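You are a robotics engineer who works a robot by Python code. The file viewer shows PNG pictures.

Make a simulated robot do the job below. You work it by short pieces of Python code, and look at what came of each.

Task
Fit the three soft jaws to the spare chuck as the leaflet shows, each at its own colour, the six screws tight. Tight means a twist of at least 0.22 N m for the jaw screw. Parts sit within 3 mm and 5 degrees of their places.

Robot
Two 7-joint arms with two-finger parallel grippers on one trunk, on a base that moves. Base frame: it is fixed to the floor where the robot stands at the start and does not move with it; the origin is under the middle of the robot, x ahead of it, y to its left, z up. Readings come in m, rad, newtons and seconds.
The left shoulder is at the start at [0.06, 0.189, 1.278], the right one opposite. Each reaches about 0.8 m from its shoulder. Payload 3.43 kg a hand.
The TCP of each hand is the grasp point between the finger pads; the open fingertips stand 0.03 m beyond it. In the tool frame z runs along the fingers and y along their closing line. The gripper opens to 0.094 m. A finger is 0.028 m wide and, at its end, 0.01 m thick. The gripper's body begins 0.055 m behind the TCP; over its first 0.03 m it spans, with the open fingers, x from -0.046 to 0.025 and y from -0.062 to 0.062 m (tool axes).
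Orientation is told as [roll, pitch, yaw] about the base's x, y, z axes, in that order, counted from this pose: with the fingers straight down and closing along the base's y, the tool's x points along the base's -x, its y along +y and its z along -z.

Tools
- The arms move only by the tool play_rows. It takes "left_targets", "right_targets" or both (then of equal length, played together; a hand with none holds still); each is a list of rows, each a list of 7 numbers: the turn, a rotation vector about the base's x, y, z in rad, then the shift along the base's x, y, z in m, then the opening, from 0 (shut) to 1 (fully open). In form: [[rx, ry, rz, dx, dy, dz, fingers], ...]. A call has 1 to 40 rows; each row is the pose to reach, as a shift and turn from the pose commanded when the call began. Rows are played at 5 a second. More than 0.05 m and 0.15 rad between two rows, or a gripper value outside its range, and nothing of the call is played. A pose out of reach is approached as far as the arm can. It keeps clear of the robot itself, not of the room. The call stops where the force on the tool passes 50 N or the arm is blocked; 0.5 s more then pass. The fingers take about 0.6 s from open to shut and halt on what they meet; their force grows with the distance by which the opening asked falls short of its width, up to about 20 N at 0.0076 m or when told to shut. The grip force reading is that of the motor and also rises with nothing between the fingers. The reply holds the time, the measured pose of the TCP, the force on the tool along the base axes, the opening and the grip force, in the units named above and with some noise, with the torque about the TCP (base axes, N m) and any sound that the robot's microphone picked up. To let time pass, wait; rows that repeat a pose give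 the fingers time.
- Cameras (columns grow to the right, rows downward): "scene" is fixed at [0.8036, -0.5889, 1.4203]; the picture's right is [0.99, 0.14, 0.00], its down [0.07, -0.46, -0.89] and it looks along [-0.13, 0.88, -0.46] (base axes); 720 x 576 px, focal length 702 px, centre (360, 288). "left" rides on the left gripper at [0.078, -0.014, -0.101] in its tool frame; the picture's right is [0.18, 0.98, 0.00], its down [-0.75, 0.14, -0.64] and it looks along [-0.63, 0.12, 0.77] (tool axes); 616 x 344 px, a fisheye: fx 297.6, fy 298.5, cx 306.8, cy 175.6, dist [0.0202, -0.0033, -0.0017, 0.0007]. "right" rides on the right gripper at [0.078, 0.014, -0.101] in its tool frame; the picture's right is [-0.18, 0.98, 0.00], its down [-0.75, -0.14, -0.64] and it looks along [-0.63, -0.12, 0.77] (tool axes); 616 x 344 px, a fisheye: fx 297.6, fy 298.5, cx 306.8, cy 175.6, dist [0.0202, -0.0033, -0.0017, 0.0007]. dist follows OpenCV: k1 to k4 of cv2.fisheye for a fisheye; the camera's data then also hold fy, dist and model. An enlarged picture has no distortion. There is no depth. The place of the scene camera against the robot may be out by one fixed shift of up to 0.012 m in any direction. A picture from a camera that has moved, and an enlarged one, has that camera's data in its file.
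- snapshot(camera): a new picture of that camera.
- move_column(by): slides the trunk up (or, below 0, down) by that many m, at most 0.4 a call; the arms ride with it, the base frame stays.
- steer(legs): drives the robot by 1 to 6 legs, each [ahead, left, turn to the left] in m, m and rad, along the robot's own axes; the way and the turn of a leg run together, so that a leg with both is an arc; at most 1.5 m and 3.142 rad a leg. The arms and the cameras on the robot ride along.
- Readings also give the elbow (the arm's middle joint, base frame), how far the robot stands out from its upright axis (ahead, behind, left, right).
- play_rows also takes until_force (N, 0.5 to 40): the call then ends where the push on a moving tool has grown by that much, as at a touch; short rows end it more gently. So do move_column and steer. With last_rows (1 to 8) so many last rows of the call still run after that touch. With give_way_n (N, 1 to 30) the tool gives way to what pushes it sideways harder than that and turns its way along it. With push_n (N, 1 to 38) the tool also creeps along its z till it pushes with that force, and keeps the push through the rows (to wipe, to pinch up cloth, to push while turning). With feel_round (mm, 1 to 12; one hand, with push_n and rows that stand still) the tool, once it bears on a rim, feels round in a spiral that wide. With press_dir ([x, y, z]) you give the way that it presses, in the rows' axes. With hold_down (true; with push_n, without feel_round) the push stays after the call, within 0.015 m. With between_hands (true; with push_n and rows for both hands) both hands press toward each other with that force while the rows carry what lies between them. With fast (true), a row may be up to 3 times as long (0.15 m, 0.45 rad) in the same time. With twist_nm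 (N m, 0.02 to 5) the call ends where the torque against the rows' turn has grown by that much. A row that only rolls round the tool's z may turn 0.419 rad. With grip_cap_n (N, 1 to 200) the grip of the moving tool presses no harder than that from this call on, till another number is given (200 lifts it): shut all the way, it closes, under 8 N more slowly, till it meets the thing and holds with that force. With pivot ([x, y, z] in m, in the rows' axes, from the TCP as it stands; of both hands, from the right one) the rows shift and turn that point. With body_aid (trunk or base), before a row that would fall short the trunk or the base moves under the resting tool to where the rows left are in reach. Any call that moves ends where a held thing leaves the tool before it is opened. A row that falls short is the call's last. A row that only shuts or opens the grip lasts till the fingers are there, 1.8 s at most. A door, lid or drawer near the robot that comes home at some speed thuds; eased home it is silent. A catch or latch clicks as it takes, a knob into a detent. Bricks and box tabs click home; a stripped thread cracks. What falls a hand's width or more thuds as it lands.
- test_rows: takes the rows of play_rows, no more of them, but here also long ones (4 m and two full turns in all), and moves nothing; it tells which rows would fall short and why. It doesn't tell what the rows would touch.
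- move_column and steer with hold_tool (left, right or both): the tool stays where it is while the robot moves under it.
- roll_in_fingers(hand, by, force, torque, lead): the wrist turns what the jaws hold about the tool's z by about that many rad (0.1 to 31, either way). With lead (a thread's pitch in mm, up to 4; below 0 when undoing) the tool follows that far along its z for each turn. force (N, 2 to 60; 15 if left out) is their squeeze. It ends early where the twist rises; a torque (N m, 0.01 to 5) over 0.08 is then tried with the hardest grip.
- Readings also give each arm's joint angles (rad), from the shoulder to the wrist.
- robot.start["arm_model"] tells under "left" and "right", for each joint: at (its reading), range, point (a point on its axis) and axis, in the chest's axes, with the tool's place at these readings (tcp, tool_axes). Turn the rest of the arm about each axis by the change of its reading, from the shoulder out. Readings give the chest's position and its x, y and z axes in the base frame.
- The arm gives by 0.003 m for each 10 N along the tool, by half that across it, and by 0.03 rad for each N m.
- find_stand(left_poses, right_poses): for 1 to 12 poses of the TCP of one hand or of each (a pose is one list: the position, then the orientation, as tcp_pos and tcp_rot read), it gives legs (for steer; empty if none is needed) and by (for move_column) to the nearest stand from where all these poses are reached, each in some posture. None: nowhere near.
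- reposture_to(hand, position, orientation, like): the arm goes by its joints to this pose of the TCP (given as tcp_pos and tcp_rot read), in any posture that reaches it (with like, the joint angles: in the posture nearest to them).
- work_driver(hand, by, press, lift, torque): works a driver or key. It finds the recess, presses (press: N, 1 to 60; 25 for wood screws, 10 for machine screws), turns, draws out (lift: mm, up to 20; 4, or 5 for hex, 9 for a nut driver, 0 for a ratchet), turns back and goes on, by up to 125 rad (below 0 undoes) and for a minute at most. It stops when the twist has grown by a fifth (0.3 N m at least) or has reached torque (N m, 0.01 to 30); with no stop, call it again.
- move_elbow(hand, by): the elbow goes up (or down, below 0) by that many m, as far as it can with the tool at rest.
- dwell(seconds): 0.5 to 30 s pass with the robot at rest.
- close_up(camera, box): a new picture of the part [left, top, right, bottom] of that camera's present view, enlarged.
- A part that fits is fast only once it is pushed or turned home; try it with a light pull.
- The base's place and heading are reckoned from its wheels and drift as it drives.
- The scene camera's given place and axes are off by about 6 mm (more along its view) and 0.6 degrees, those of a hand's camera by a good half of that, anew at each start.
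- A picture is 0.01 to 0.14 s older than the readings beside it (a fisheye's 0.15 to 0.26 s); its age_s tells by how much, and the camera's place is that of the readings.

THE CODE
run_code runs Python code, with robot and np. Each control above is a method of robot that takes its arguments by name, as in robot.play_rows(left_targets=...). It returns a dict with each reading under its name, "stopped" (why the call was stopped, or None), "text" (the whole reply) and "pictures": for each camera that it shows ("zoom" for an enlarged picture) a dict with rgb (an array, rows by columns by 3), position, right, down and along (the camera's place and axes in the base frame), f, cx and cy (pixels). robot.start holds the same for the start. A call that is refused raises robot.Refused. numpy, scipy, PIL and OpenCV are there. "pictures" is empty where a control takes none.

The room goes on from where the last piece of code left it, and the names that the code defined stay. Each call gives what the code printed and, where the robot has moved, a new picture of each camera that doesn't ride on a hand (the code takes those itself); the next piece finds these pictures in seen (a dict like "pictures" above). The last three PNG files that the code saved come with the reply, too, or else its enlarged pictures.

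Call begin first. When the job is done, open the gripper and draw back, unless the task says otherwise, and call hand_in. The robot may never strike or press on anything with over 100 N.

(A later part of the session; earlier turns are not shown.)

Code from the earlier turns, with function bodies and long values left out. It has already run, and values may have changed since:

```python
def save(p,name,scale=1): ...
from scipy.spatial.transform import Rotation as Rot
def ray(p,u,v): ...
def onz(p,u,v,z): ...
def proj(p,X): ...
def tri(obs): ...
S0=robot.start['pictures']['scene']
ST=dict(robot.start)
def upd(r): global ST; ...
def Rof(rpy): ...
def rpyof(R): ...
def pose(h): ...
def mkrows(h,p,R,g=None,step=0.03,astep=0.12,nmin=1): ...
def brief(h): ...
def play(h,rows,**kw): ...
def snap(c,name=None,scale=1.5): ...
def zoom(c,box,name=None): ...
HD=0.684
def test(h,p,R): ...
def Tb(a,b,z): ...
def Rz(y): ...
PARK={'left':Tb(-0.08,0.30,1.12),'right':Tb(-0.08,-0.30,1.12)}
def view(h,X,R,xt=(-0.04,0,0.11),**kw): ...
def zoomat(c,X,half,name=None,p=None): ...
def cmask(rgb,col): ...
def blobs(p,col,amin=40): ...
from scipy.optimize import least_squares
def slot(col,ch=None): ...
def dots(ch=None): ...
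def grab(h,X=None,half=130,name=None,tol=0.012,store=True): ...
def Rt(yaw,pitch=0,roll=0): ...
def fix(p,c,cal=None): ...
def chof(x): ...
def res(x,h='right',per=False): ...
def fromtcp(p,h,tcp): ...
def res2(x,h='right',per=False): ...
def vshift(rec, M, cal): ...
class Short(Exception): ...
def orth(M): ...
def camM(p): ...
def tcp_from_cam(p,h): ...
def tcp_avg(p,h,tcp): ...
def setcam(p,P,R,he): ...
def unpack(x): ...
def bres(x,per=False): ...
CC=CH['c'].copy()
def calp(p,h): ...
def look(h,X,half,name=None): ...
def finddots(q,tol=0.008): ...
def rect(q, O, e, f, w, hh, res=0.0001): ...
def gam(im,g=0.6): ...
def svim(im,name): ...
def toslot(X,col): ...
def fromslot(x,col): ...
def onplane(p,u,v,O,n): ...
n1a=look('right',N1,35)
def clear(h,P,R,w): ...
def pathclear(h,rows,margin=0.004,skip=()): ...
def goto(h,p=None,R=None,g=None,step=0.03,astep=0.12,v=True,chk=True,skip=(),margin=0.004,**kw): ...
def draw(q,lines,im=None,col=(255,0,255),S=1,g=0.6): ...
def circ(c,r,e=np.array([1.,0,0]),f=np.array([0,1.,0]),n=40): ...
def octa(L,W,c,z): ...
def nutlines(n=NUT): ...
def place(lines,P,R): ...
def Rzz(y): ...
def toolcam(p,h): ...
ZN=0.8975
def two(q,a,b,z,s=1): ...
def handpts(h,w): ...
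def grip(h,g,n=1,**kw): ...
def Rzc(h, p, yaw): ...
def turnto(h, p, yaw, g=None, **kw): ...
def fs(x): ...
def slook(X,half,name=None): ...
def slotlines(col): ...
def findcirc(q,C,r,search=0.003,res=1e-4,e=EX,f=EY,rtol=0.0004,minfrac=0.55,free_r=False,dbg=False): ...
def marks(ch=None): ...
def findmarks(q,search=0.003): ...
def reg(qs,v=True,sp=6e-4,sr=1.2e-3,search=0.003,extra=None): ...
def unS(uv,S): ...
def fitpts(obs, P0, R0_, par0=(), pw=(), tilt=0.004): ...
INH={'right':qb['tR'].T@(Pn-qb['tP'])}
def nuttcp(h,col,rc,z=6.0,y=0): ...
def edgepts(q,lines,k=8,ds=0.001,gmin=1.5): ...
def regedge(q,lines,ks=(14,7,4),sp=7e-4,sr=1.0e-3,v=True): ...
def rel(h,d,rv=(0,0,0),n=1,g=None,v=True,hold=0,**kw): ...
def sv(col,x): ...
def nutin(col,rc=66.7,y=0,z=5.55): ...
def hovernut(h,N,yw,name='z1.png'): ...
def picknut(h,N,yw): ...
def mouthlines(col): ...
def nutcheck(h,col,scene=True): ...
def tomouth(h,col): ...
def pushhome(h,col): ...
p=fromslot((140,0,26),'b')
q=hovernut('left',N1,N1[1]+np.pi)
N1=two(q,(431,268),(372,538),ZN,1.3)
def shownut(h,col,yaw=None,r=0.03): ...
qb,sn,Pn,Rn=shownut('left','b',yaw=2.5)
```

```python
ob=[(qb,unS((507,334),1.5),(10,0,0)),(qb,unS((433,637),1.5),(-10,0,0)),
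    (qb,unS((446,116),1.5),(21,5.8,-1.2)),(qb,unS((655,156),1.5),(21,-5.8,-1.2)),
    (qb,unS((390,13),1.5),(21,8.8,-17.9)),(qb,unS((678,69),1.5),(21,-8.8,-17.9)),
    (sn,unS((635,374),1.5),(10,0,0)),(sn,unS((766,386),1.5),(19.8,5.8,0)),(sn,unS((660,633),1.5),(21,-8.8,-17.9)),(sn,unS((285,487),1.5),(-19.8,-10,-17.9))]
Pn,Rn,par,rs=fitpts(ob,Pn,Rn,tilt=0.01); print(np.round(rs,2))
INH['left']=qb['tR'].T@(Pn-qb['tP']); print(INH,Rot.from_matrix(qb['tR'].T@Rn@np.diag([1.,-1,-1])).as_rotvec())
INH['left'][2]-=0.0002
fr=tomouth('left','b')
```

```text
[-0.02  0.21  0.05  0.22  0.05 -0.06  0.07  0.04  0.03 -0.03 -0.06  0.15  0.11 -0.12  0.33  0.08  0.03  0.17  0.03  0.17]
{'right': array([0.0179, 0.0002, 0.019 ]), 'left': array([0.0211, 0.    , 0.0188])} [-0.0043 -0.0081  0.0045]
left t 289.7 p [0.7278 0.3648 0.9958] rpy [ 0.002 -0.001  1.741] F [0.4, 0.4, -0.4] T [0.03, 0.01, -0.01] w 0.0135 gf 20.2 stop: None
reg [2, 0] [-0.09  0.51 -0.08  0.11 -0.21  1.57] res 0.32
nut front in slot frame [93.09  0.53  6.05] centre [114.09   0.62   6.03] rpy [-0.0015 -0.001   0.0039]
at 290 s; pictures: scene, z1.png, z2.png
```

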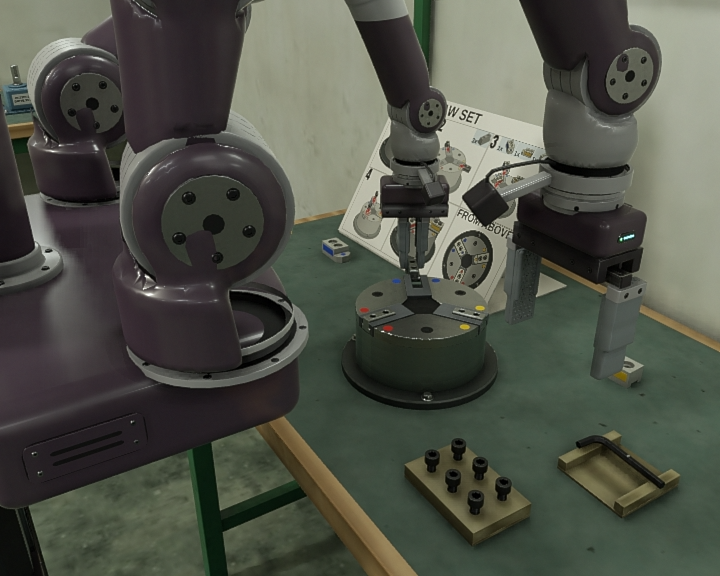

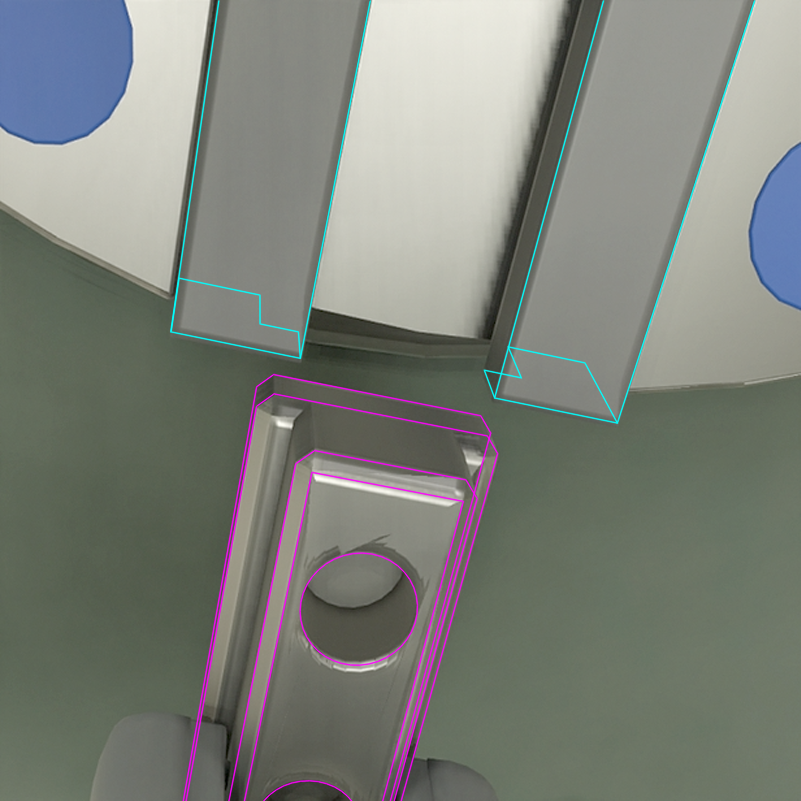

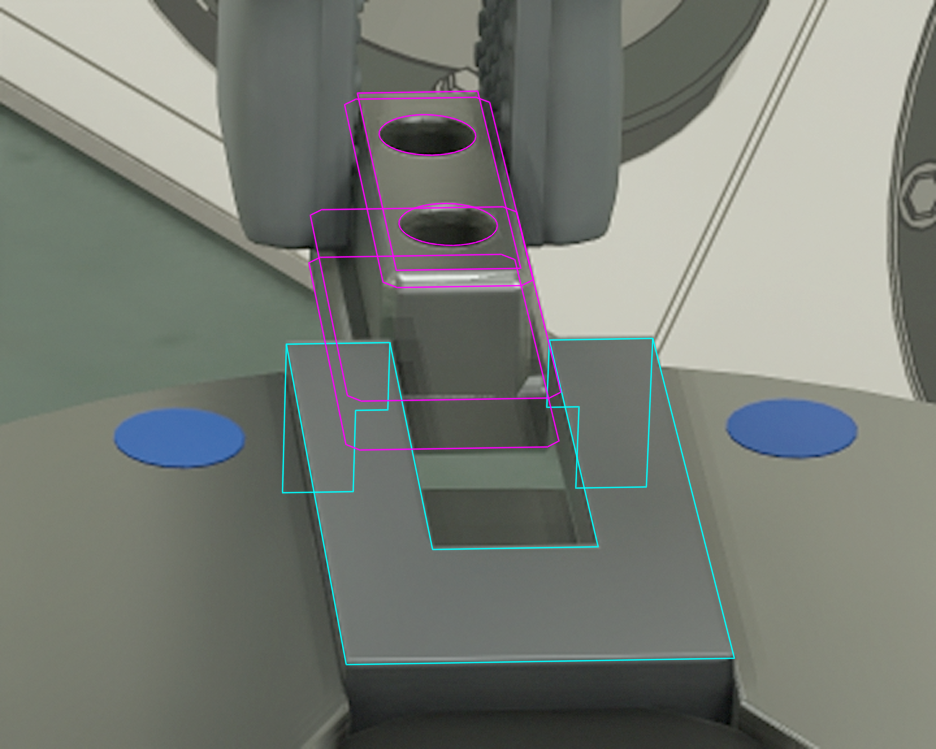

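```python
zt=5.8
rel('left',sv('b',(-3,-0.5,-0.2)),n=2); upd(robot.dwell(seconds=0.5))
fr=nutcheck('left','b',False)
if abs(fr[1])<0.9 and abs(fr[2]-zt)<0.9:
    rel('left',sv('b',(-8,-fr[1]*0.7,(zt-fr[2])*0.7)),n=8,until_force=7); st=ST['stopped']; upd(robot.dwell(seconds=0.8)); brief('left')
    fr=nutcheck('left','b',False)
    if not st:
        rel('left',sv('b',(62.5-fr[0],-fr[1]*0.5,(zt-fr[2])*0.5)),n=12,until_force=9); st=ST['stopped']; upd(robot.dwell(seconds=0.8)); brief('left')
        fr=nutcheck('left','b')
        if not st and fr[0]<64.5: pushhome('left','b')
```

```text
left t 290.9 p [0.7293 0.3625 0.9961] rpy [ 0.002 -0.001  1.743] F [-0.2, -0.3, -0.6] T [0.03, -0.03, 0.03] w 0.0135 gf 19.8 stop: None
reg [2, 0] [-0.54 -0.37  0.35 -0.09 -0.12  1.1 ] res 0.26
nut front in slot frame [90.2   0.55  5.84] centre [111.2    0.63   5.81] rpy [-0.0018 -0.0013  0.0039]
left t 293.6 p [0.732  0.3548 0.9981] rpy [ 0.003 -0.001  1.741] F [-1.1, -0.1, -0.6] T [-0.06, 0.06, -0.08] w 0.0135 gf 19.9 stop: None
left t 294.4 p [0.732 0.355 0.998] rpy [0.004 0.002 1.742] F [-1.7, -0.7, -1.3] T [0.0, 0.04, -0.03] w 0.0135 gf 19.1 stop: None
reg [2, 0] [-1.21 -0.06 -0.48  0.12 -0.05  0.49] res 0.19
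nut front in slot frame [82.19 -0.35  6.11] centre [103.19  -0.31   6.08] rpy [-0.0034 -0.0016  0.0021]
left t 297.1 p [0.7351 0.3353 0.9964] rpy [0.003 0.    1.743] F [-0.4, -0.1, -0.9] T [0.01, 0.02, 0.0] w 0.0135 gf 20.2 stop: None
left t 297.9 p [0.7351 0.3354 0.9963] rpy [0.003 0.002 1.743] F [0.4, 0.2, -0.1] T [-0.02, 0.01, -0.02] w 0.0135 gf 20.0 stop: None
reg [2, 0] [-0.2  -0.17 -0.32  0.1  -0.41  1.09] res 0.32
nut front in slot frame [62.59 -0.33  5.72] centre [83.59 -0.25  5.68] rpy [-0.0024 -0.0019  0.0038]
left t 298.7 p [0.7352 0.3348 0.9952] rpy [ 0.001 -0.004  1.746] F [0.3, -0.2, -0.8] T [0.02, 0.0, -0.01] w 0.0245 gf 0.1 stop: None
left t 299.9 p [0.7315 0.3586 0.9971] rpy [ 0.003 -0.002  1.746] F [0.8, 0.3, 0.2] T [-0.03, -0.01, -0.02] w 0.0245 gf 0.2 stop: None
left t 300.7 p [0.7316 0.3588 0.9973] rpy [ 0.003 -0.002  1.746] F [-0.7, 0.1, -0.8] T [0.01, 0.0, 0.04] w 0.0011 gf 0.2 stop: None
left t 305.4 p [0.7355 0.3337 0.9996] rpy [ 0.003 -0.004  1.746] F [-0.7, 2.9, -0.4] T [0.04, 0.04, 0.03] w 0.0012 gf 0.6 stop: stopped in row 20 (left hand): the force on the tool changed by as much as was asked; the commanded pose now lies on the row's line, as far along as the tool got
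left t 306.2 p [0.7355 0.3337 0.9996] rpy [ 0.003 -0.004  1.746] F [-0.5, 2.8, 0.1] T [0.07, 0.0, 0.0] w 0.0012 gf 0.1 stop: None
[103.0719  -1.353   27.0943]
reg [3, 2] [-0.48  0.08 -0.59 -0.11  0.21 -0.1 ] res 0.33
at 309 s; pictures: scene, z1.png, z2.png
```

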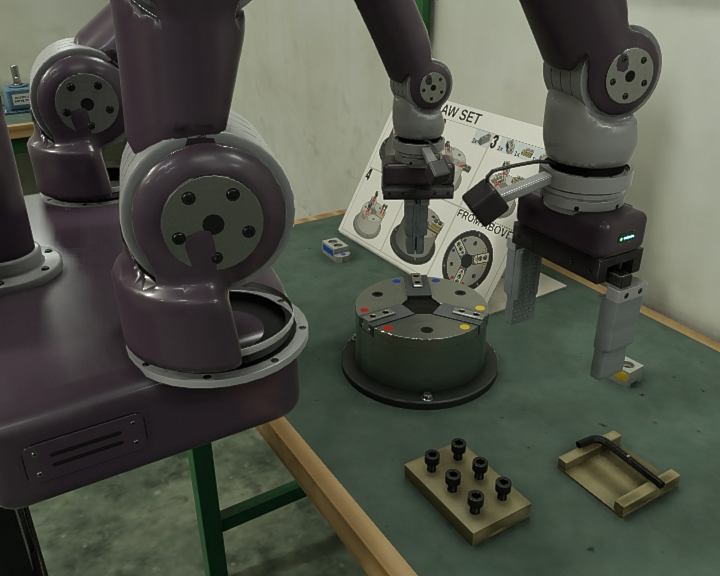

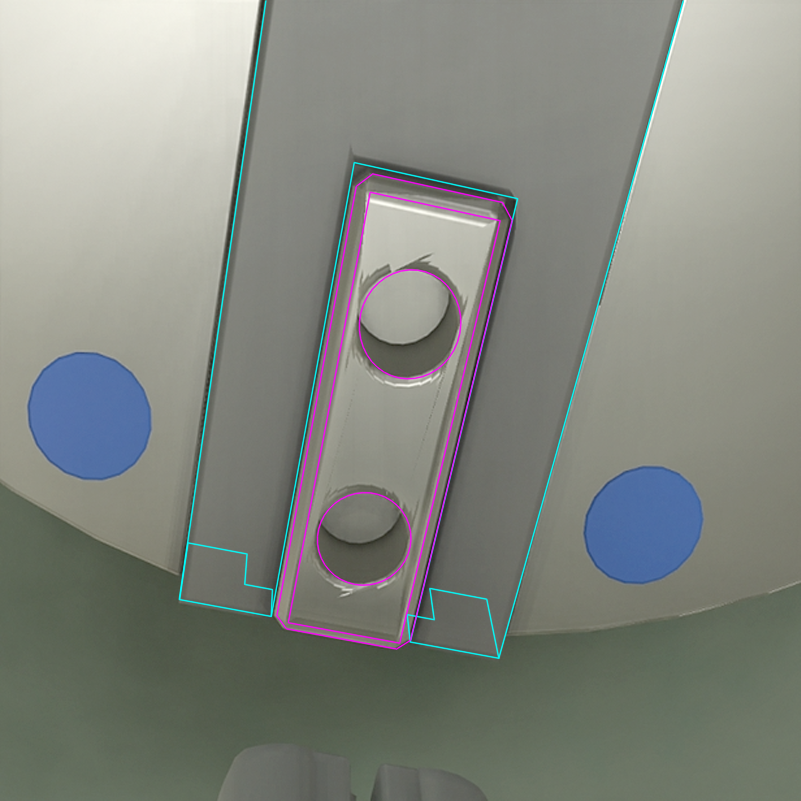

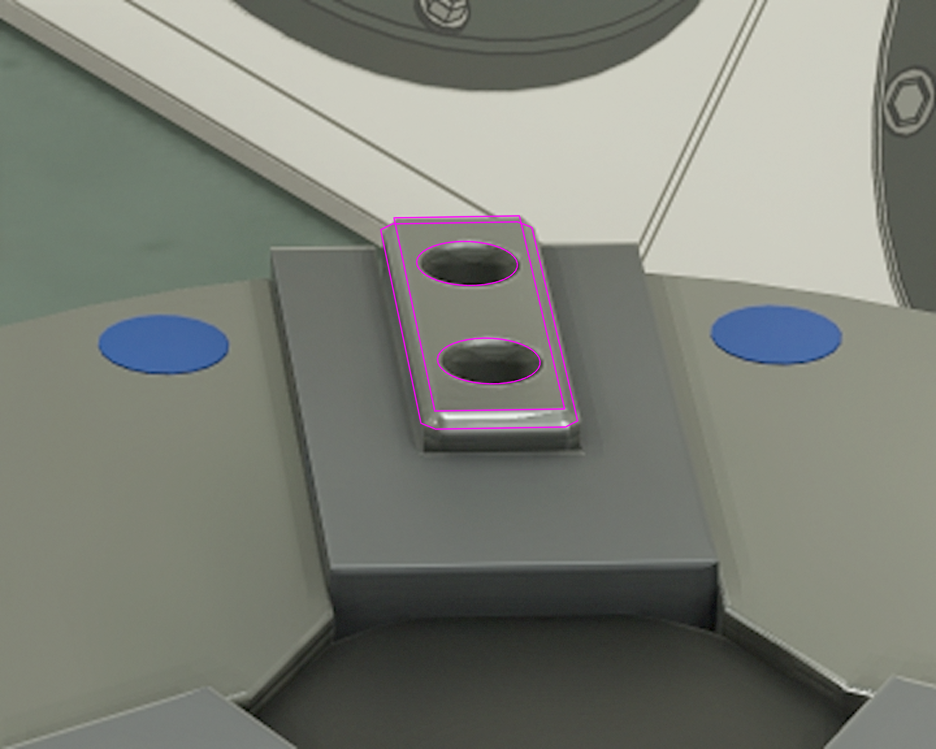

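```python
goto('left',pose('left')[0]+[0,0,0.03],v=False)
upd(robot.move_column(by=0.02))
turnto('left',[0.56,0.46,1.03],1.75,g=1.0); upd(robot.dwell(seconds=0.6))
JB=onz(fix(S0,'scene'),335,245,0.903); print(JB)
ja=look('left',JB,45); svim(draw(ja,[],S=1.4,g=0.8),'z1.png')
jw=calp(snap('left','z3.png'),'left')
sj=slook(JB-[0,0,0.008],24); svim(draw(sj,[],S=1.4,g=0.8),'z2.png')
```

```text
left t 313.1 p [0.5585 0.4591 1.03  ] rpy [-0.006 -0.002  1.751] F [0.0, 0.2, -0.8] T [0.0, 0.0, -0.03] w 0.0939 gf 0.0 stop: None
[0.5732 0.5709 0.903 ]
at 314 s; pictures: scene, z1.png, z3.png, z2.png
```

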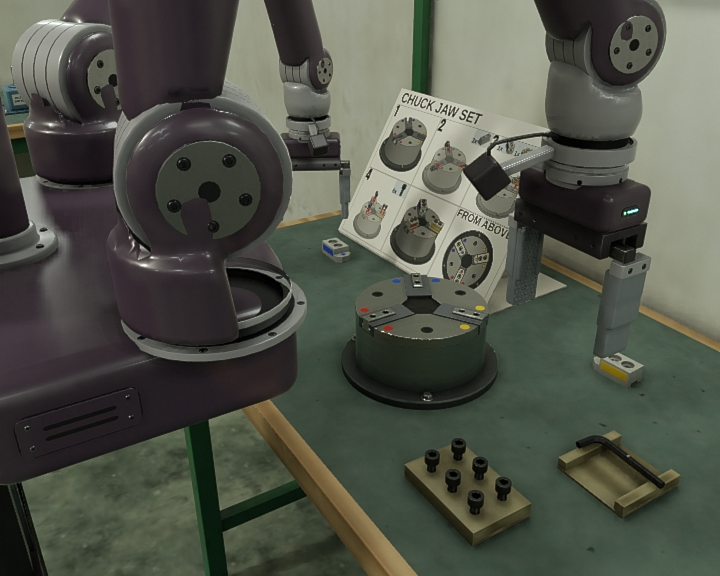

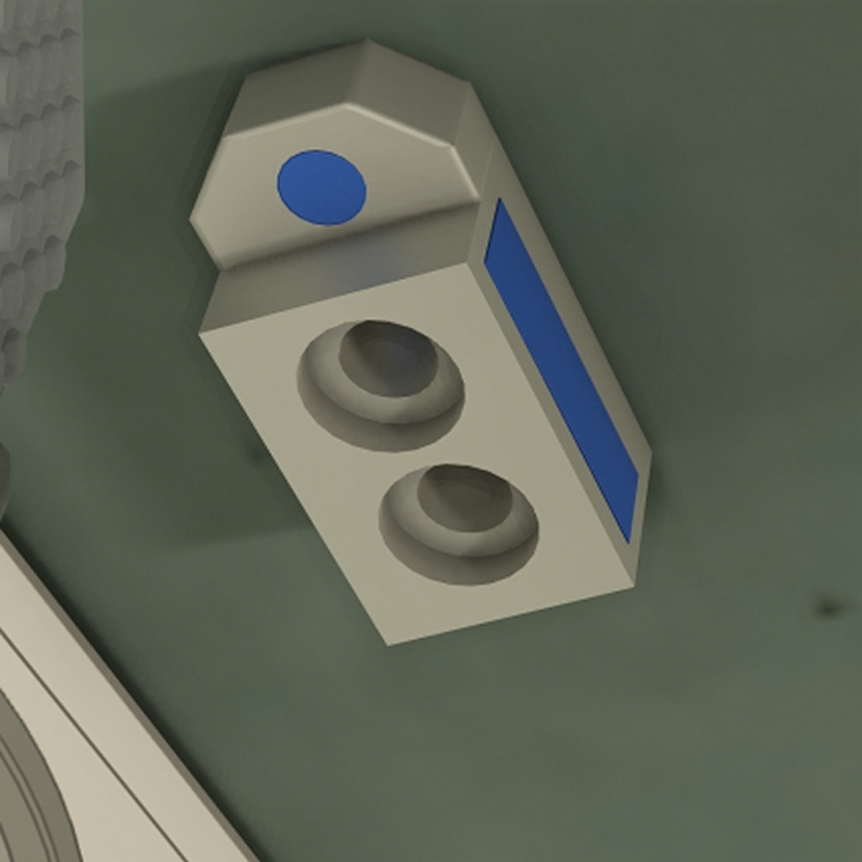

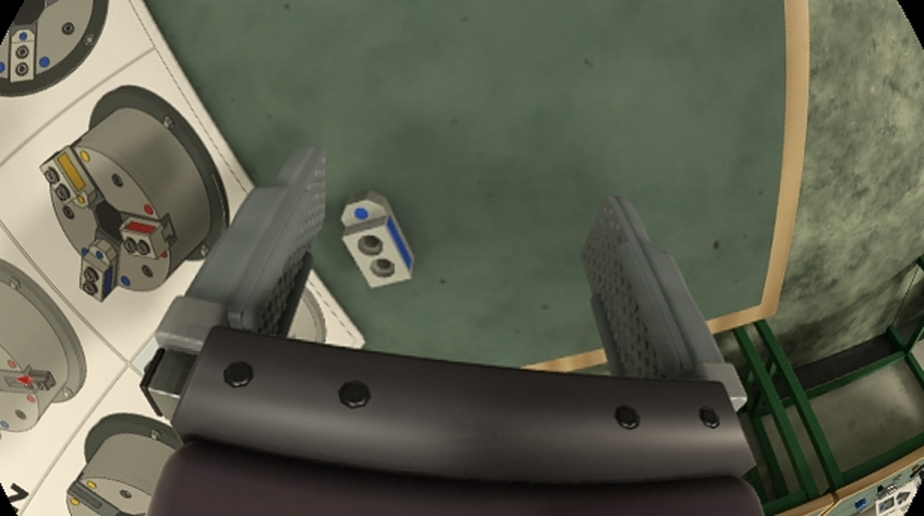

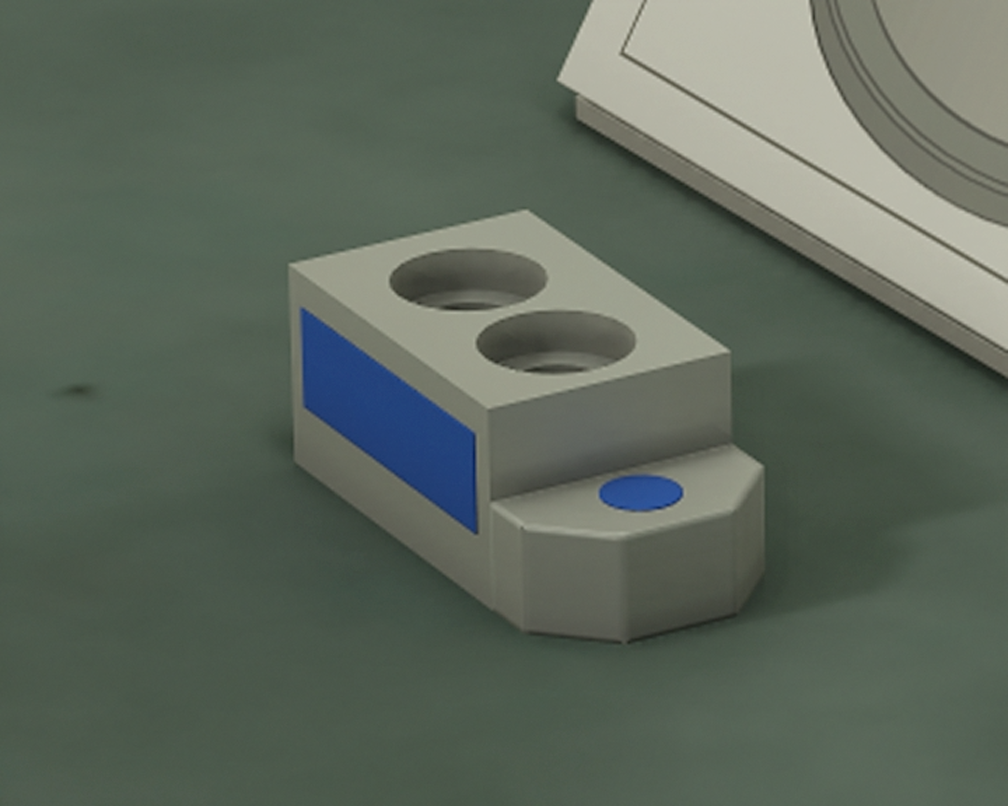

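```python
def m(k):
    return {'fl':lambda p:(p[0],p[2],0),'fr':lambda p:(p[0],-p[2],0),'rl':lambda p:(-p[1],p[2],0),'rr':lambda p:(-p[1],-p[2],0),'rrb':lambda p:(-p[1],-p[2],-p[3]),'frb':lambda p:(p[0],-p[2],-p[3])}[k]
ob=[(ja,unS(uv,1.4),mm) for uv,mm in [((199,333),m('fl')),((467,263),m('fr')),((634,586),m('rr')),((388,645),m('rl')),((652,452),m('rrb')),((381,386.5),lambda p:(p[4],0,0)),((459,525),lambda p:(-p[4],0,0))]]
ob+=[(sj,unS(uv,1.4),mm) for uv,mm in [((488,408),m('fr')),((730,352),m('fl')),((528,209),m('rl')),((289,264),m('rr')),((295,463),m('rrb')),((493,609),m('frb')),((556,343),lambda p:(p[4],0,0)),((468,280),lambda p:(-p[4],0,0))]]
PJ,RJ,par,rs=fitpts(ob,JB,Rzz(-1.05),(21,21,15,25,10),(5,5,5,5,5),tilt=0.002); print(PJ,Rot.from_matrix(RJ).as_euler('xyz'),par,np.round(rs,2))
def tojaw(X): return RJ.T@(X-PJ)*1000
for uv in [(349,103),(224,136),(450,146),(190,218)]: print([tojaw(onz(ja,*unS(uv,1.4),PJ[2]-d)) for d in (0.011,0.012)])
print(tri([(ja,*unS((322,188),1.4)),(sj,*unS((641,493),1.4))]),tojaw(tri([(ja,*unS((322,188),1.4)),(sj,*unS((641,493),1.4))])[0]))
for x in (0.010,-0.010): print(findcirc(ja,PJ+RJ@[x,0,0],0.0088,rtol=0.0008,free_r=True))
print(tojaw(onz(ja,*unS((389,360),1.4),PJ[2]-0.005)),tojaw(onz(ja,*unS((389,360),1.4),PJ[2]-0.004)))
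```

```text
[0.5742 0.5737 0.9049] [-0.0012 -0.0002 -0.9   ] [21.8554 24.0712 14.9906 23.8999 10.0334] [ 0.49  0.04  0.54 -0.03  0.52  0.12  0.39  0.01  0.52 -0.09  0.48 -0.02  0.46  0.06  0.32 -0.02  0.42 -0.12  0.43  0.05  0.49 -0.07  0.49 -0.21
  0.26  0.09  0.5  -0.15  0.57 -0.1 ]
[array([ 36.9483,  -6.4611, -11.0136]), array([ 36.4317,  -6.0322, -12.013 ])]
[array([ 37.1478,   7.406 , -10.997 ]), array([ 36.6321,   7.8937, -11.9963])]
[array([ 29.2133, -14.1253, -11.0217]), array([ 28.6639, -13.729 , -12.0211])]
[array([ 29.1035,  15.4082, -10.9861]), array([ 28.5536,  15.9299, -11.9853])]
(array([0.5919, 0.5515, 0.894 ]), [0.00042521423430949616, 0.0004252142343096803]) [ 28.3786   0.1315 -10.8702]
(array([0.5809, 0.5661, 0.9049]), np.float64(0.00871584515633917), np.float64(0.9722222222222222))
(array([0.5684, 0.5817, 0.9049]), np.float64(0.008712333876514617), np.float64(0.9722222222222222))
[ 9.8341  0.5573 -5.0009] [10.4823  0.0867 -4.0016]
at 314 s; pictures: none, as the robot has not moved
```

```python
def jawlines(full=True):
    Ls=[[(22,15,0),(-24,15,0),(-24,-15,0),(22,-15,0),(22,15,0)],circ((10,0,0),8.72),circ((-10,0,0),8.72)]
    if full:
        Ls+=[[(22,15,-11),(29.5,15,-11),(37.5,7,-11),(37.5,-7,-11),(29.5,-15,-11),(22,-15,-11)],[(-24,15,-24),(29.5,15,-24),(37.5,7,-24),(37.5,-7,-24),(29.5,-15,-24),(-24,-15,-24),(-24,15,-24)]]
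    return [np.array(l)/1000 for l in Ls]
SF=fix(S0,'scene')
c1=tri([(jw,365/1.5,345/1.5),(sj,*unS((557,79),1.4))]); print(c1)
a=onz(jw,365/1.5,345/1.5,c1[0][2]); b=onz(jw,152/1.5,35/1.5,c1[0][2]); print(a,b,onz(SF,487,307,c1[0][2]))
eb=(b-a)/np.linalg.norm(b-a); tl=onplane(SF,402,89,a,eb); print(tl,np.arctan2(np.linalg.norm((tl-a)[:2]),(tl-a)[2]),np.linalg.norm(tl-a))
LEAF=(a+0.37*eb,a)
ZJ=0.9040
def jawgrip(P,yaw): return np.array([P[0],P[1],ZJ+0.016]),Rz(yaw+np.pi)
G,R=jawgrip(PJ,-0.9); print(clear('left',G,R,0.046),test('left',G,R))
```

```text
(array([0.5589, 0.6915, 0.8837]), [0.0009476494630545753, 0.0009476494630545323])
[0.5598 0.692  0.8837] [0.7551 0.4747 0.8837] [0.8476 0.4033 0.8837]
[0.6713 0.7922 1.143 ] 0.5241409594778699 0.299510372920685
{'table': np.float64(0.013000000000000012), 'chuck': np.float64(0.19270950960223218), 'flange': np.float64(0.20506435251996963), 'leaf': np.float64(0.025138658216650817)} every row is in reach
at 314 s; pictures: scene
```

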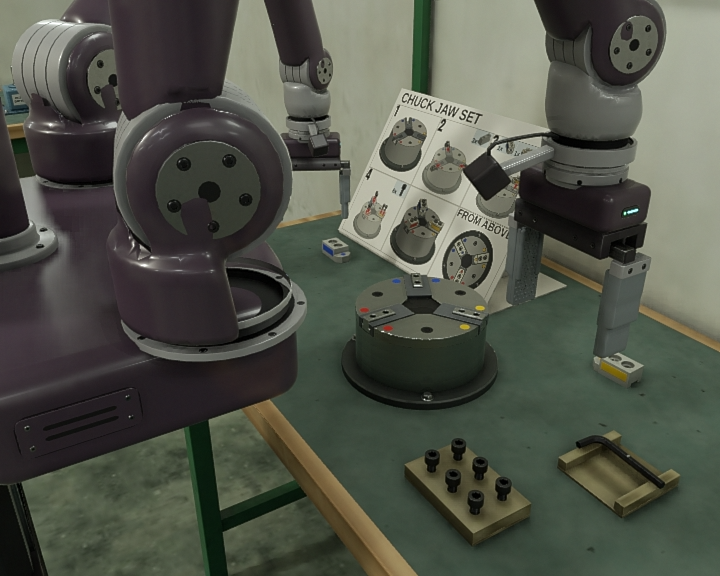

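```python
def fitedges(qs,linesfn,P0,R0_,ks=(10,5,3),sp=(0.003,0.003,0.003),sr=(0.003,0.003,0.05),v=True):
    d=np.zeros(6); mk=lambda d:(P0+d[:3],Rot.from_rotvec(d[3:]).as_matrix()@R0_)
    for k in ks:
        P,R=mk(d); EE=[]
        for i,q in enumerate(qs):
            E=edgepts(q,place(linesfn(i),P,R),k*max(1,q['f']/2000) if False else k)
            if E: EE.append((q,(np.array([a[0] for a in E])-P)@R,np.array([a[1] for a in E]),np.array([a[2] for a in E])))
        def rr(d):
            P,R=mk(d); return np.concatenate([((proj(q,X@R.T+P)-U)*N).sum(1) for q,X,U,N in EE])
        def f(d):
            r=rr(d); return np.r_[d/np.r_[sp,sr],np.sign(r)*np.sqrt(np.log1p((r/(k/5))**2))*0.8]
        d=least_squares(f,d,x_scale=0.001).x
    r=rr(d)
    if v: print('fitedges',len(r),np.round(d*1000,2),'med px',np.round(np.median(np.abs(r)),2),'inl',np.round(np.mean(np.abs(r)<1),2))
    return mk(d)
def findjaw(q,P,R,search=0.004):
    cs=[findcirc(q,P+R@[x,0,0],0.00872,search=search,rtol=0.0005,minfrac=0.4,e=R[:,0],f=R[:,1]) for x in (0.01,-0.01)]
    if None in cs: print('holes not found',cs); return P,R
    d=cs[0][0]-cs[1][0]; print('holes',np.round([cs[0][1]*1000,cs[1][1]*1000,cs[0][2],cs[1][2],np.linalg.norm(d)*1000],2))
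    x=d/np.linalg.norm(d); R=np.stack([x,np.cross(R[:,2],x),R[:,2]],1)
    return (cs[0][0]+cs[1][0])/2,R
def yawof(R): return np.arctan2(R[1,0],R[0,0])
def hoverjaw(h,P,yaw):
    G,R=jawgrip(P,yaw)
    turnto(h,[G[0],G[1],1.02],yaw+np.pi,g=0.52,v=False); goto(h,G+[0,0,0.04],R); upd(robot.dwell(seconds=0.6))
    P=np.array([P[0],P[1],ZJ]); q=look(h,P,62)
    P,Rj=findjaw(q,P,Rzz(yaw))
    P,Rj=fitedges([q],lambda i:jawlines(False),P,Rj,ks=(6,3),sp=(0.002,0.002,0.001))
    print(P,yawof(Rj)); svim(draw(q,place(jawlines(),P,Rj),S=1.3,g=0.8),'z1.png'); return P,yawof(Rj)
PJ,yj=hoverjaw('left',PJ,-0.9)
```

```text
left t 317.1 p [0.5743 0.5748 0.9579] rpy [0.    0.002 2.241] F [0.8, -1.1, -0.7] T [0.03, 0.02, 0.01] w 0.0486 gf 0.0 stop: None
holes [ 8.75  8.74  0.97  1.   20.03]
fitedges 228 [ 0.27 -0.18  0.62 -2.33 -1.65 -0.46] med px 0.07 inl 1.0
[0.5734 0.5747 0.9046] -0.8965473155451621
at 318 s; pictures: scene, z1.png
```

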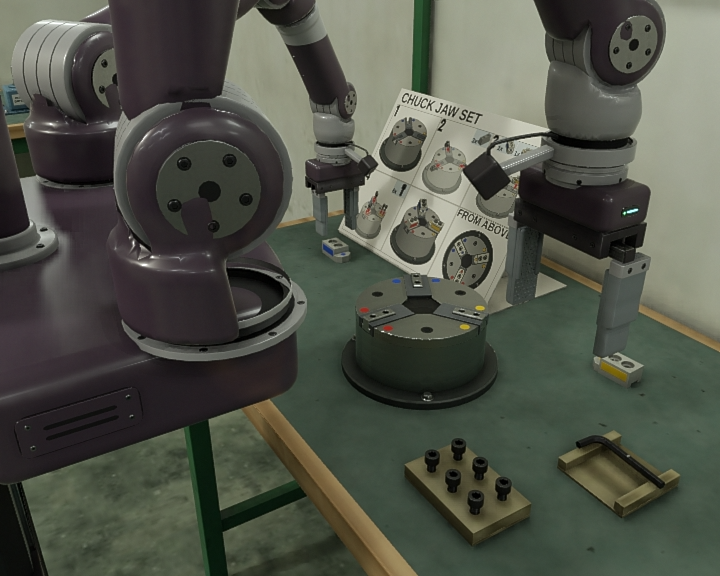

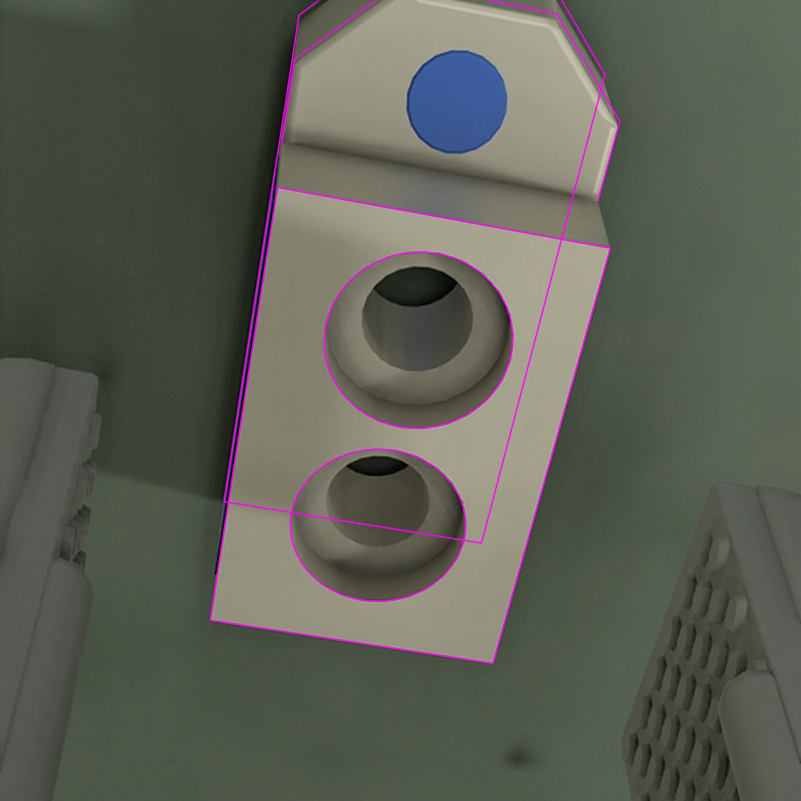

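```python
JIN={}
def pickjaw(h,P,yaw):
    G,R=jawgrip(P+0.002*np.array([np.cos(yaw),np.sin(yaw),0]),yaw); G[2]=P[2]+0.016
    goto(h,G,R,step=0.005,until_force=6)
    if ST['stopped']: raise Short(ST['text'])
    grip(h,0.0,3); rel(h,[0,0,0.03],n=5); upd(robot.dwell(seconds=0.6)); brief(h)
    JIN[h]=(np.array([-0.002,0,0.016]),np.diag([1.,-1,-1]))
    inhandjaw(h,True)
def inhandjaw(h,first=False,name='z1.png'):
    P,R=pose(h); q=look(h,P+R@JIN[h][0],68); tq=toolcam(q,h)
    Pj,Rj=JIN[h]
    if first: Pj,Rj=findjaw(tq,Pj,Rj)
    Pj,Rj=fitedges([tq],lambda i:jawlines(False),Pj,Rj,ks=(8,5,3),sp=(0.002,0.002,0.002),sr=(0.005,0.01,0.02))
    JIN[h]=(Pj,Rj); print('in hand',Pj*1000,Rot.from_matrix(Rj@np.diag([1.,-1,-1])).as_rotvec())
    if name: svim(draw(tq,place(jawlines(),Pj,Rj),S=1.3,g=0.8),name)
def jawtcp(h,col,x):
    Rj=Rzz(slot(col)[2]+np.pi); R=Rj@JIN[h][1].T; return fromslot(x,col)-R@JIN[h][0],R
def jawcheck(h,col,pics=True):
    qa=look(h,pose(h)[0]+pose(h)[1]@[0.01,0,0.03],172); qa=reg(qa)
    P=qa['tP']+qa['tR']@JIN[h][0]; R=qa['tR']@JIN[h][1]
    s=toslot(P,col); rv=Rot.from_matrix(R@Rzz(slot(col)[2]+np.pi).T).as_rotvec(); print('jaw in slot frame',np.round(s,2),'rot',rv)
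    if pics:
        svim(draw(qa,place(jawlines(False),P,R),draw(qa,slotlines(col),S=1.3,col=(0,255,255)),S=1.3),'z1.png')
        sn=slook(fromslot((66,0,14),col),30); svim(draw(sn,place(jawlines(),P,R),S=1.3,g=0.8),'z2.png')
    return s,rv
pickjaw('left',PJ,yj)
rel('left',[0,0,0.09],n=3)
p,R=jawtcp('left','b',(66.7,0,25.75+40)); goto('left',p,R)
p,R=jawtcp('left','b',(66.7,0,25.75+8)); goto('left',p,R,step=0.008); upd(robot.dwell(seconds=0.6))
inhandjaw('left',name='z3.png')
s,rv=jawcheck('left','b')
```

```text
left t 319.8 p [0.5756 0.5715 0.9204] rpy [0.    0.002 2.241] F [-0.1, -1.5, -0.1] T [0.0, 0.04, -0.02] w 0.0486 gf 0.0 stop: None
left t 320.7 p [0.5754 0.5713 0.9203] rpy [ 0.002 -0.002  2.245] F [0.1, 0.5, -0.3] T [0.01, 0.02, 0.01] w 0.0299 gf 20.1 stop: None
left t 322.1 p [0.5767 0.5704 0.95  ] rpy [ 0.002 -0.002  2.245] F [-0.3, -0.5, -1.1] T [0.05, -0.01, 0.02] w 0.0299 gf 19.9 stop: None
left t 322.7 p [0.5768 0.5707 0.9502] rpy [ 0.    -0.002  2.245] F [-0.5, 0.8, -1.0] T [-0.05, 0.05, -0.04] w 0.0299 gf 19.7 stop: None
holes [ 8.77  8.76  0.93  1.   20.06]
fitedges 217 [ 0.75 -0.2  -1.06  1.46  6.45  0.67] med px 0.2 inl 0.88
in hand [-3.5744 -0.3733 14.9354] [0.0015 0.0064 0.0049]
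left t 324.4 p [0.575  0.5734 1.0415] rpy [ 0.    -0.002  2.245] F [0.5, 0.7, -1.6] T [0.0, 0.04, 0.0] w 0.0299 gf 20.4 stop: None
left t 327.2 p [0.7432 0.292  1.0517] rpy [ 0.    -0.004  1.746] F [-1.0, -0.3, -0.9] T [-0.02, -0.02, -0.02] w 0.0299 gf 20.1 stop: None
left t 328.5 p [0.7393 0.2926 1.0218] rpy [ 0.    -0.012  1.748] F [0.3, 0.8, -1.0] T [-0.04, -0.01, -0.04] w 0.0299 gf 19.6 stop: None
fitedges 214 [-0.16  0.07  0.18 -1.52 -2.7  -2.5 ] med px 0.15 inl 0.88
in hand [-3.7352 -0.3054 15.1174] [-0.      0.0037  0.0024]
reg [3] [-0.79  0.37  0.14  0.08  0.28  0.2 ] res 0.18
jaw in slot frame [65.87  2.58 34.08] rot [0.0069 0.0017 0.0047]
at 329 s; pictures: scene, z3.png, z1.png, z2.png
```

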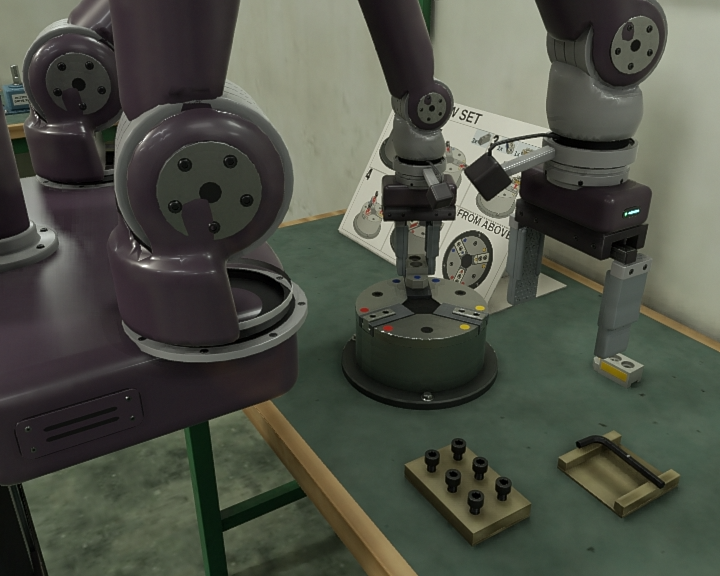

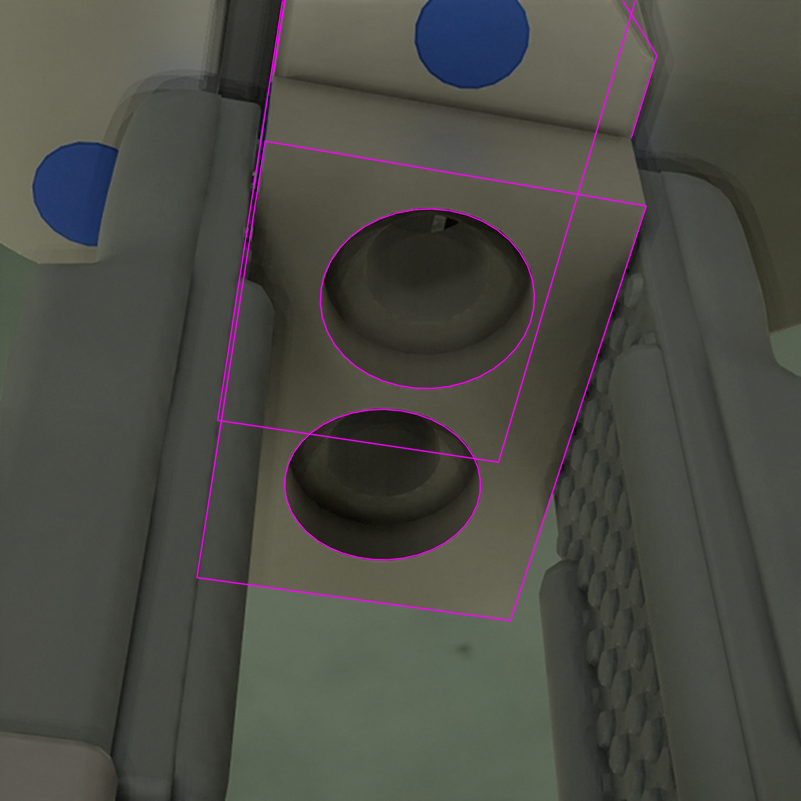

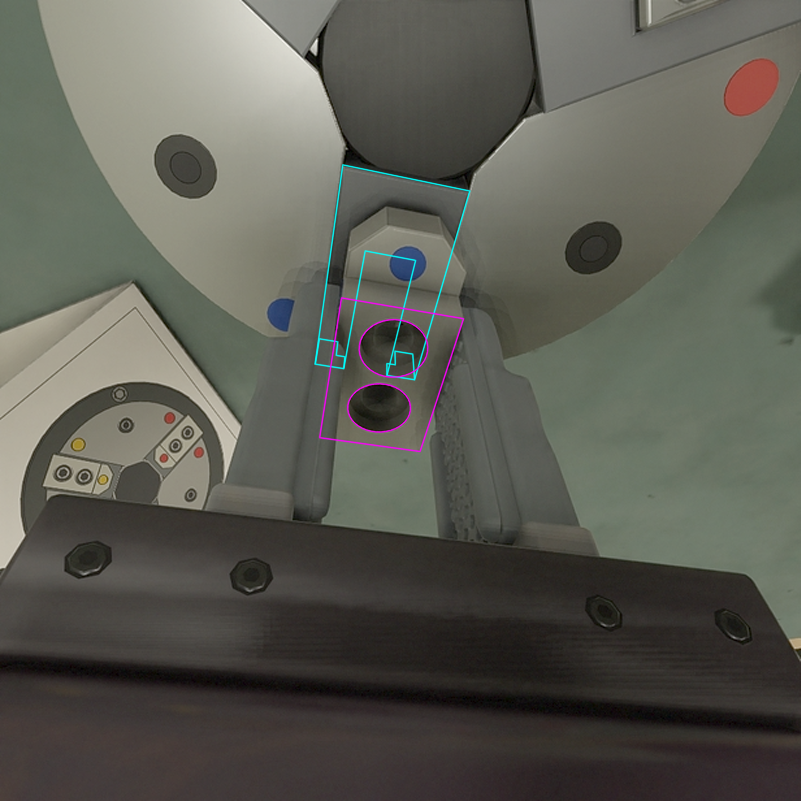

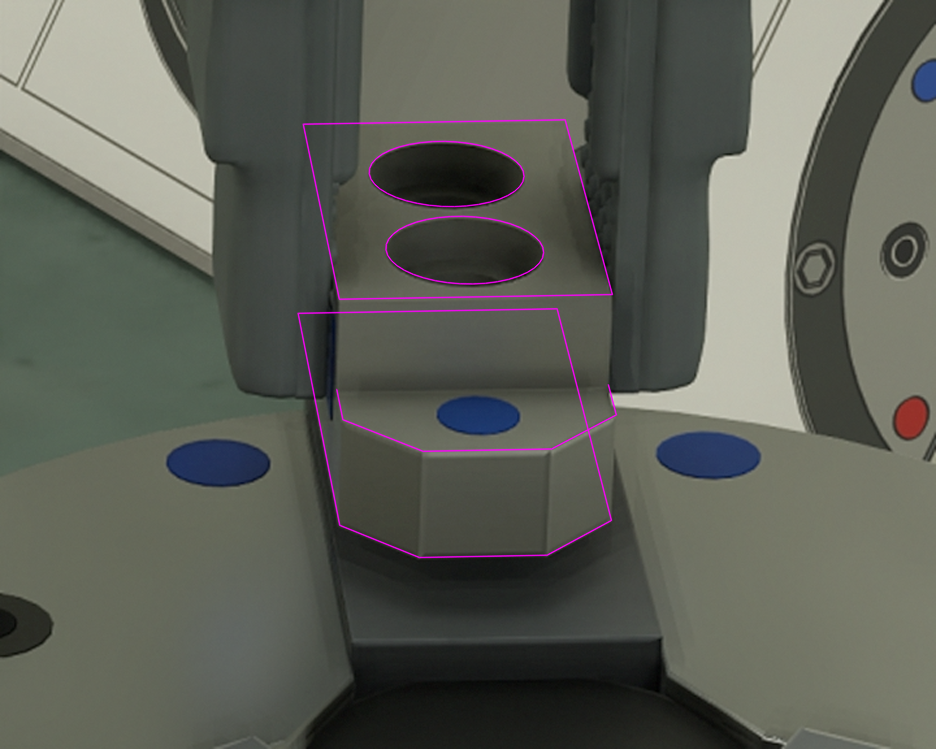

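```python
def jawservo(h,col,tgt,tol=0.3,nmax=6):
    for i in range(nmax):
        s,rv=jawcheck(h,col,False); d=np.array(tgt)-s
        if np.abs(d[:2]).max()<tol and abs(d[2])<1.0 and np.abs(rv).max()<0.007: return s
        rel(h,sv(col,d*0.9),-rv*(np.abs(rv).max()>0.004),n=2,v=False); upd(robot.dwell(seconds=0.5))
    return jawcheck(h,col,False)[0]
s=jawservo('left','b',(66.7,0,31))
rel('left',sv('b',(66.7-s[0],-s[1],24.5-s[2])),n=8,until_force=4); upd(robot.dwell(seconds=0.8)); brief('left')
inhandjaw('left',name=None); s,rv=jawcheck('left','b')
```

```text
reg [3] [-0.79  0.37  0.14  0.07  0.26  0.22] res 0.17
jaw in slot frame [65.87  2.57 34.08] rot [0.0069 0.0017 0.0047]
reg [3] [ 0.02 -0.39 -0.01  0.14 -0.37  1.46] res 0.19
jaw in slot frame [66.31  0.1  31.84] rot [-0.0018  0.0032 -0.0036]
reg [3] [-0.63 -0.5   0.3   0.16 -0.21  1.49] res 0.25
jaw in slot frame [67.66  0.84 30.59] rot [-0.0023  0.0034 -0.0036]
reg [3] [ 0.19  0.1  -0.49  0.41 -0.45  1.26] res 0.21
jaw in slot frame [66.77 -0.31 30.49] rot [-0.0025  0.0036 -0.0035]
reg [3] [ 0.02 -0.46  0.63  0.04 -0.33  1.45] res 0.21
jaw in slot frame [66.88 -0.42 31.42] rot [-0.0022  0.003  -0.0037]
reg [3] [-0.64  0.23 -0.09  0.2  -0.11  1.14] res 0.17
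jaw in slot frame [66.23  0.2  31.32] rot [-0.0018  0.0035 -0.0037]
reg [3] [-0.29 -0.22 -0.04  0.17 -0.26  1.09] res 0.18
jaw in slot frame [67.27  0.06 31.22] rot [-0.0019  0.004  -0.0035]
left t 338.4 p [0.7422 0.2948 1.0144] rpy [ 0.005 -0.002  1.738] F [-1.0, 0.6, -0.5] T [-0.04, -0.01, 0.01] w 0.0299 gf 20.3 stop: stopped in row 8 (left hand): the force on the tool changed by as much as was asked; the commanded pose now lies on the row's line, as far along as the tool got
left t 339.2 p [0.7423 0.2947 1.0144] rpy [ 0.005 -0.002  1.738] F [0.4, 1.0, -1.0] T [-0.04, 0.0, 0.03] w 0.0299 gf 19.8 stop: None
fitedges 196 [ 0.05  0.   -0.07  0.63  0.72 -0.38] med px 0.16 inl 0.87
in hand [-3.6849 -0.3011 15.0429] [0.0006 0.0045 0.002 ]
reg [3] [-0.28 -0.25 -0.17  0.1  -0.17  1.1 ] res 0.14
jaw in slot frame [66.71 -0.61 26.51] rot [-0.0027  0.0028 -0.0034]
at 339 s; pictures: scene, z1.png, z2.png
```

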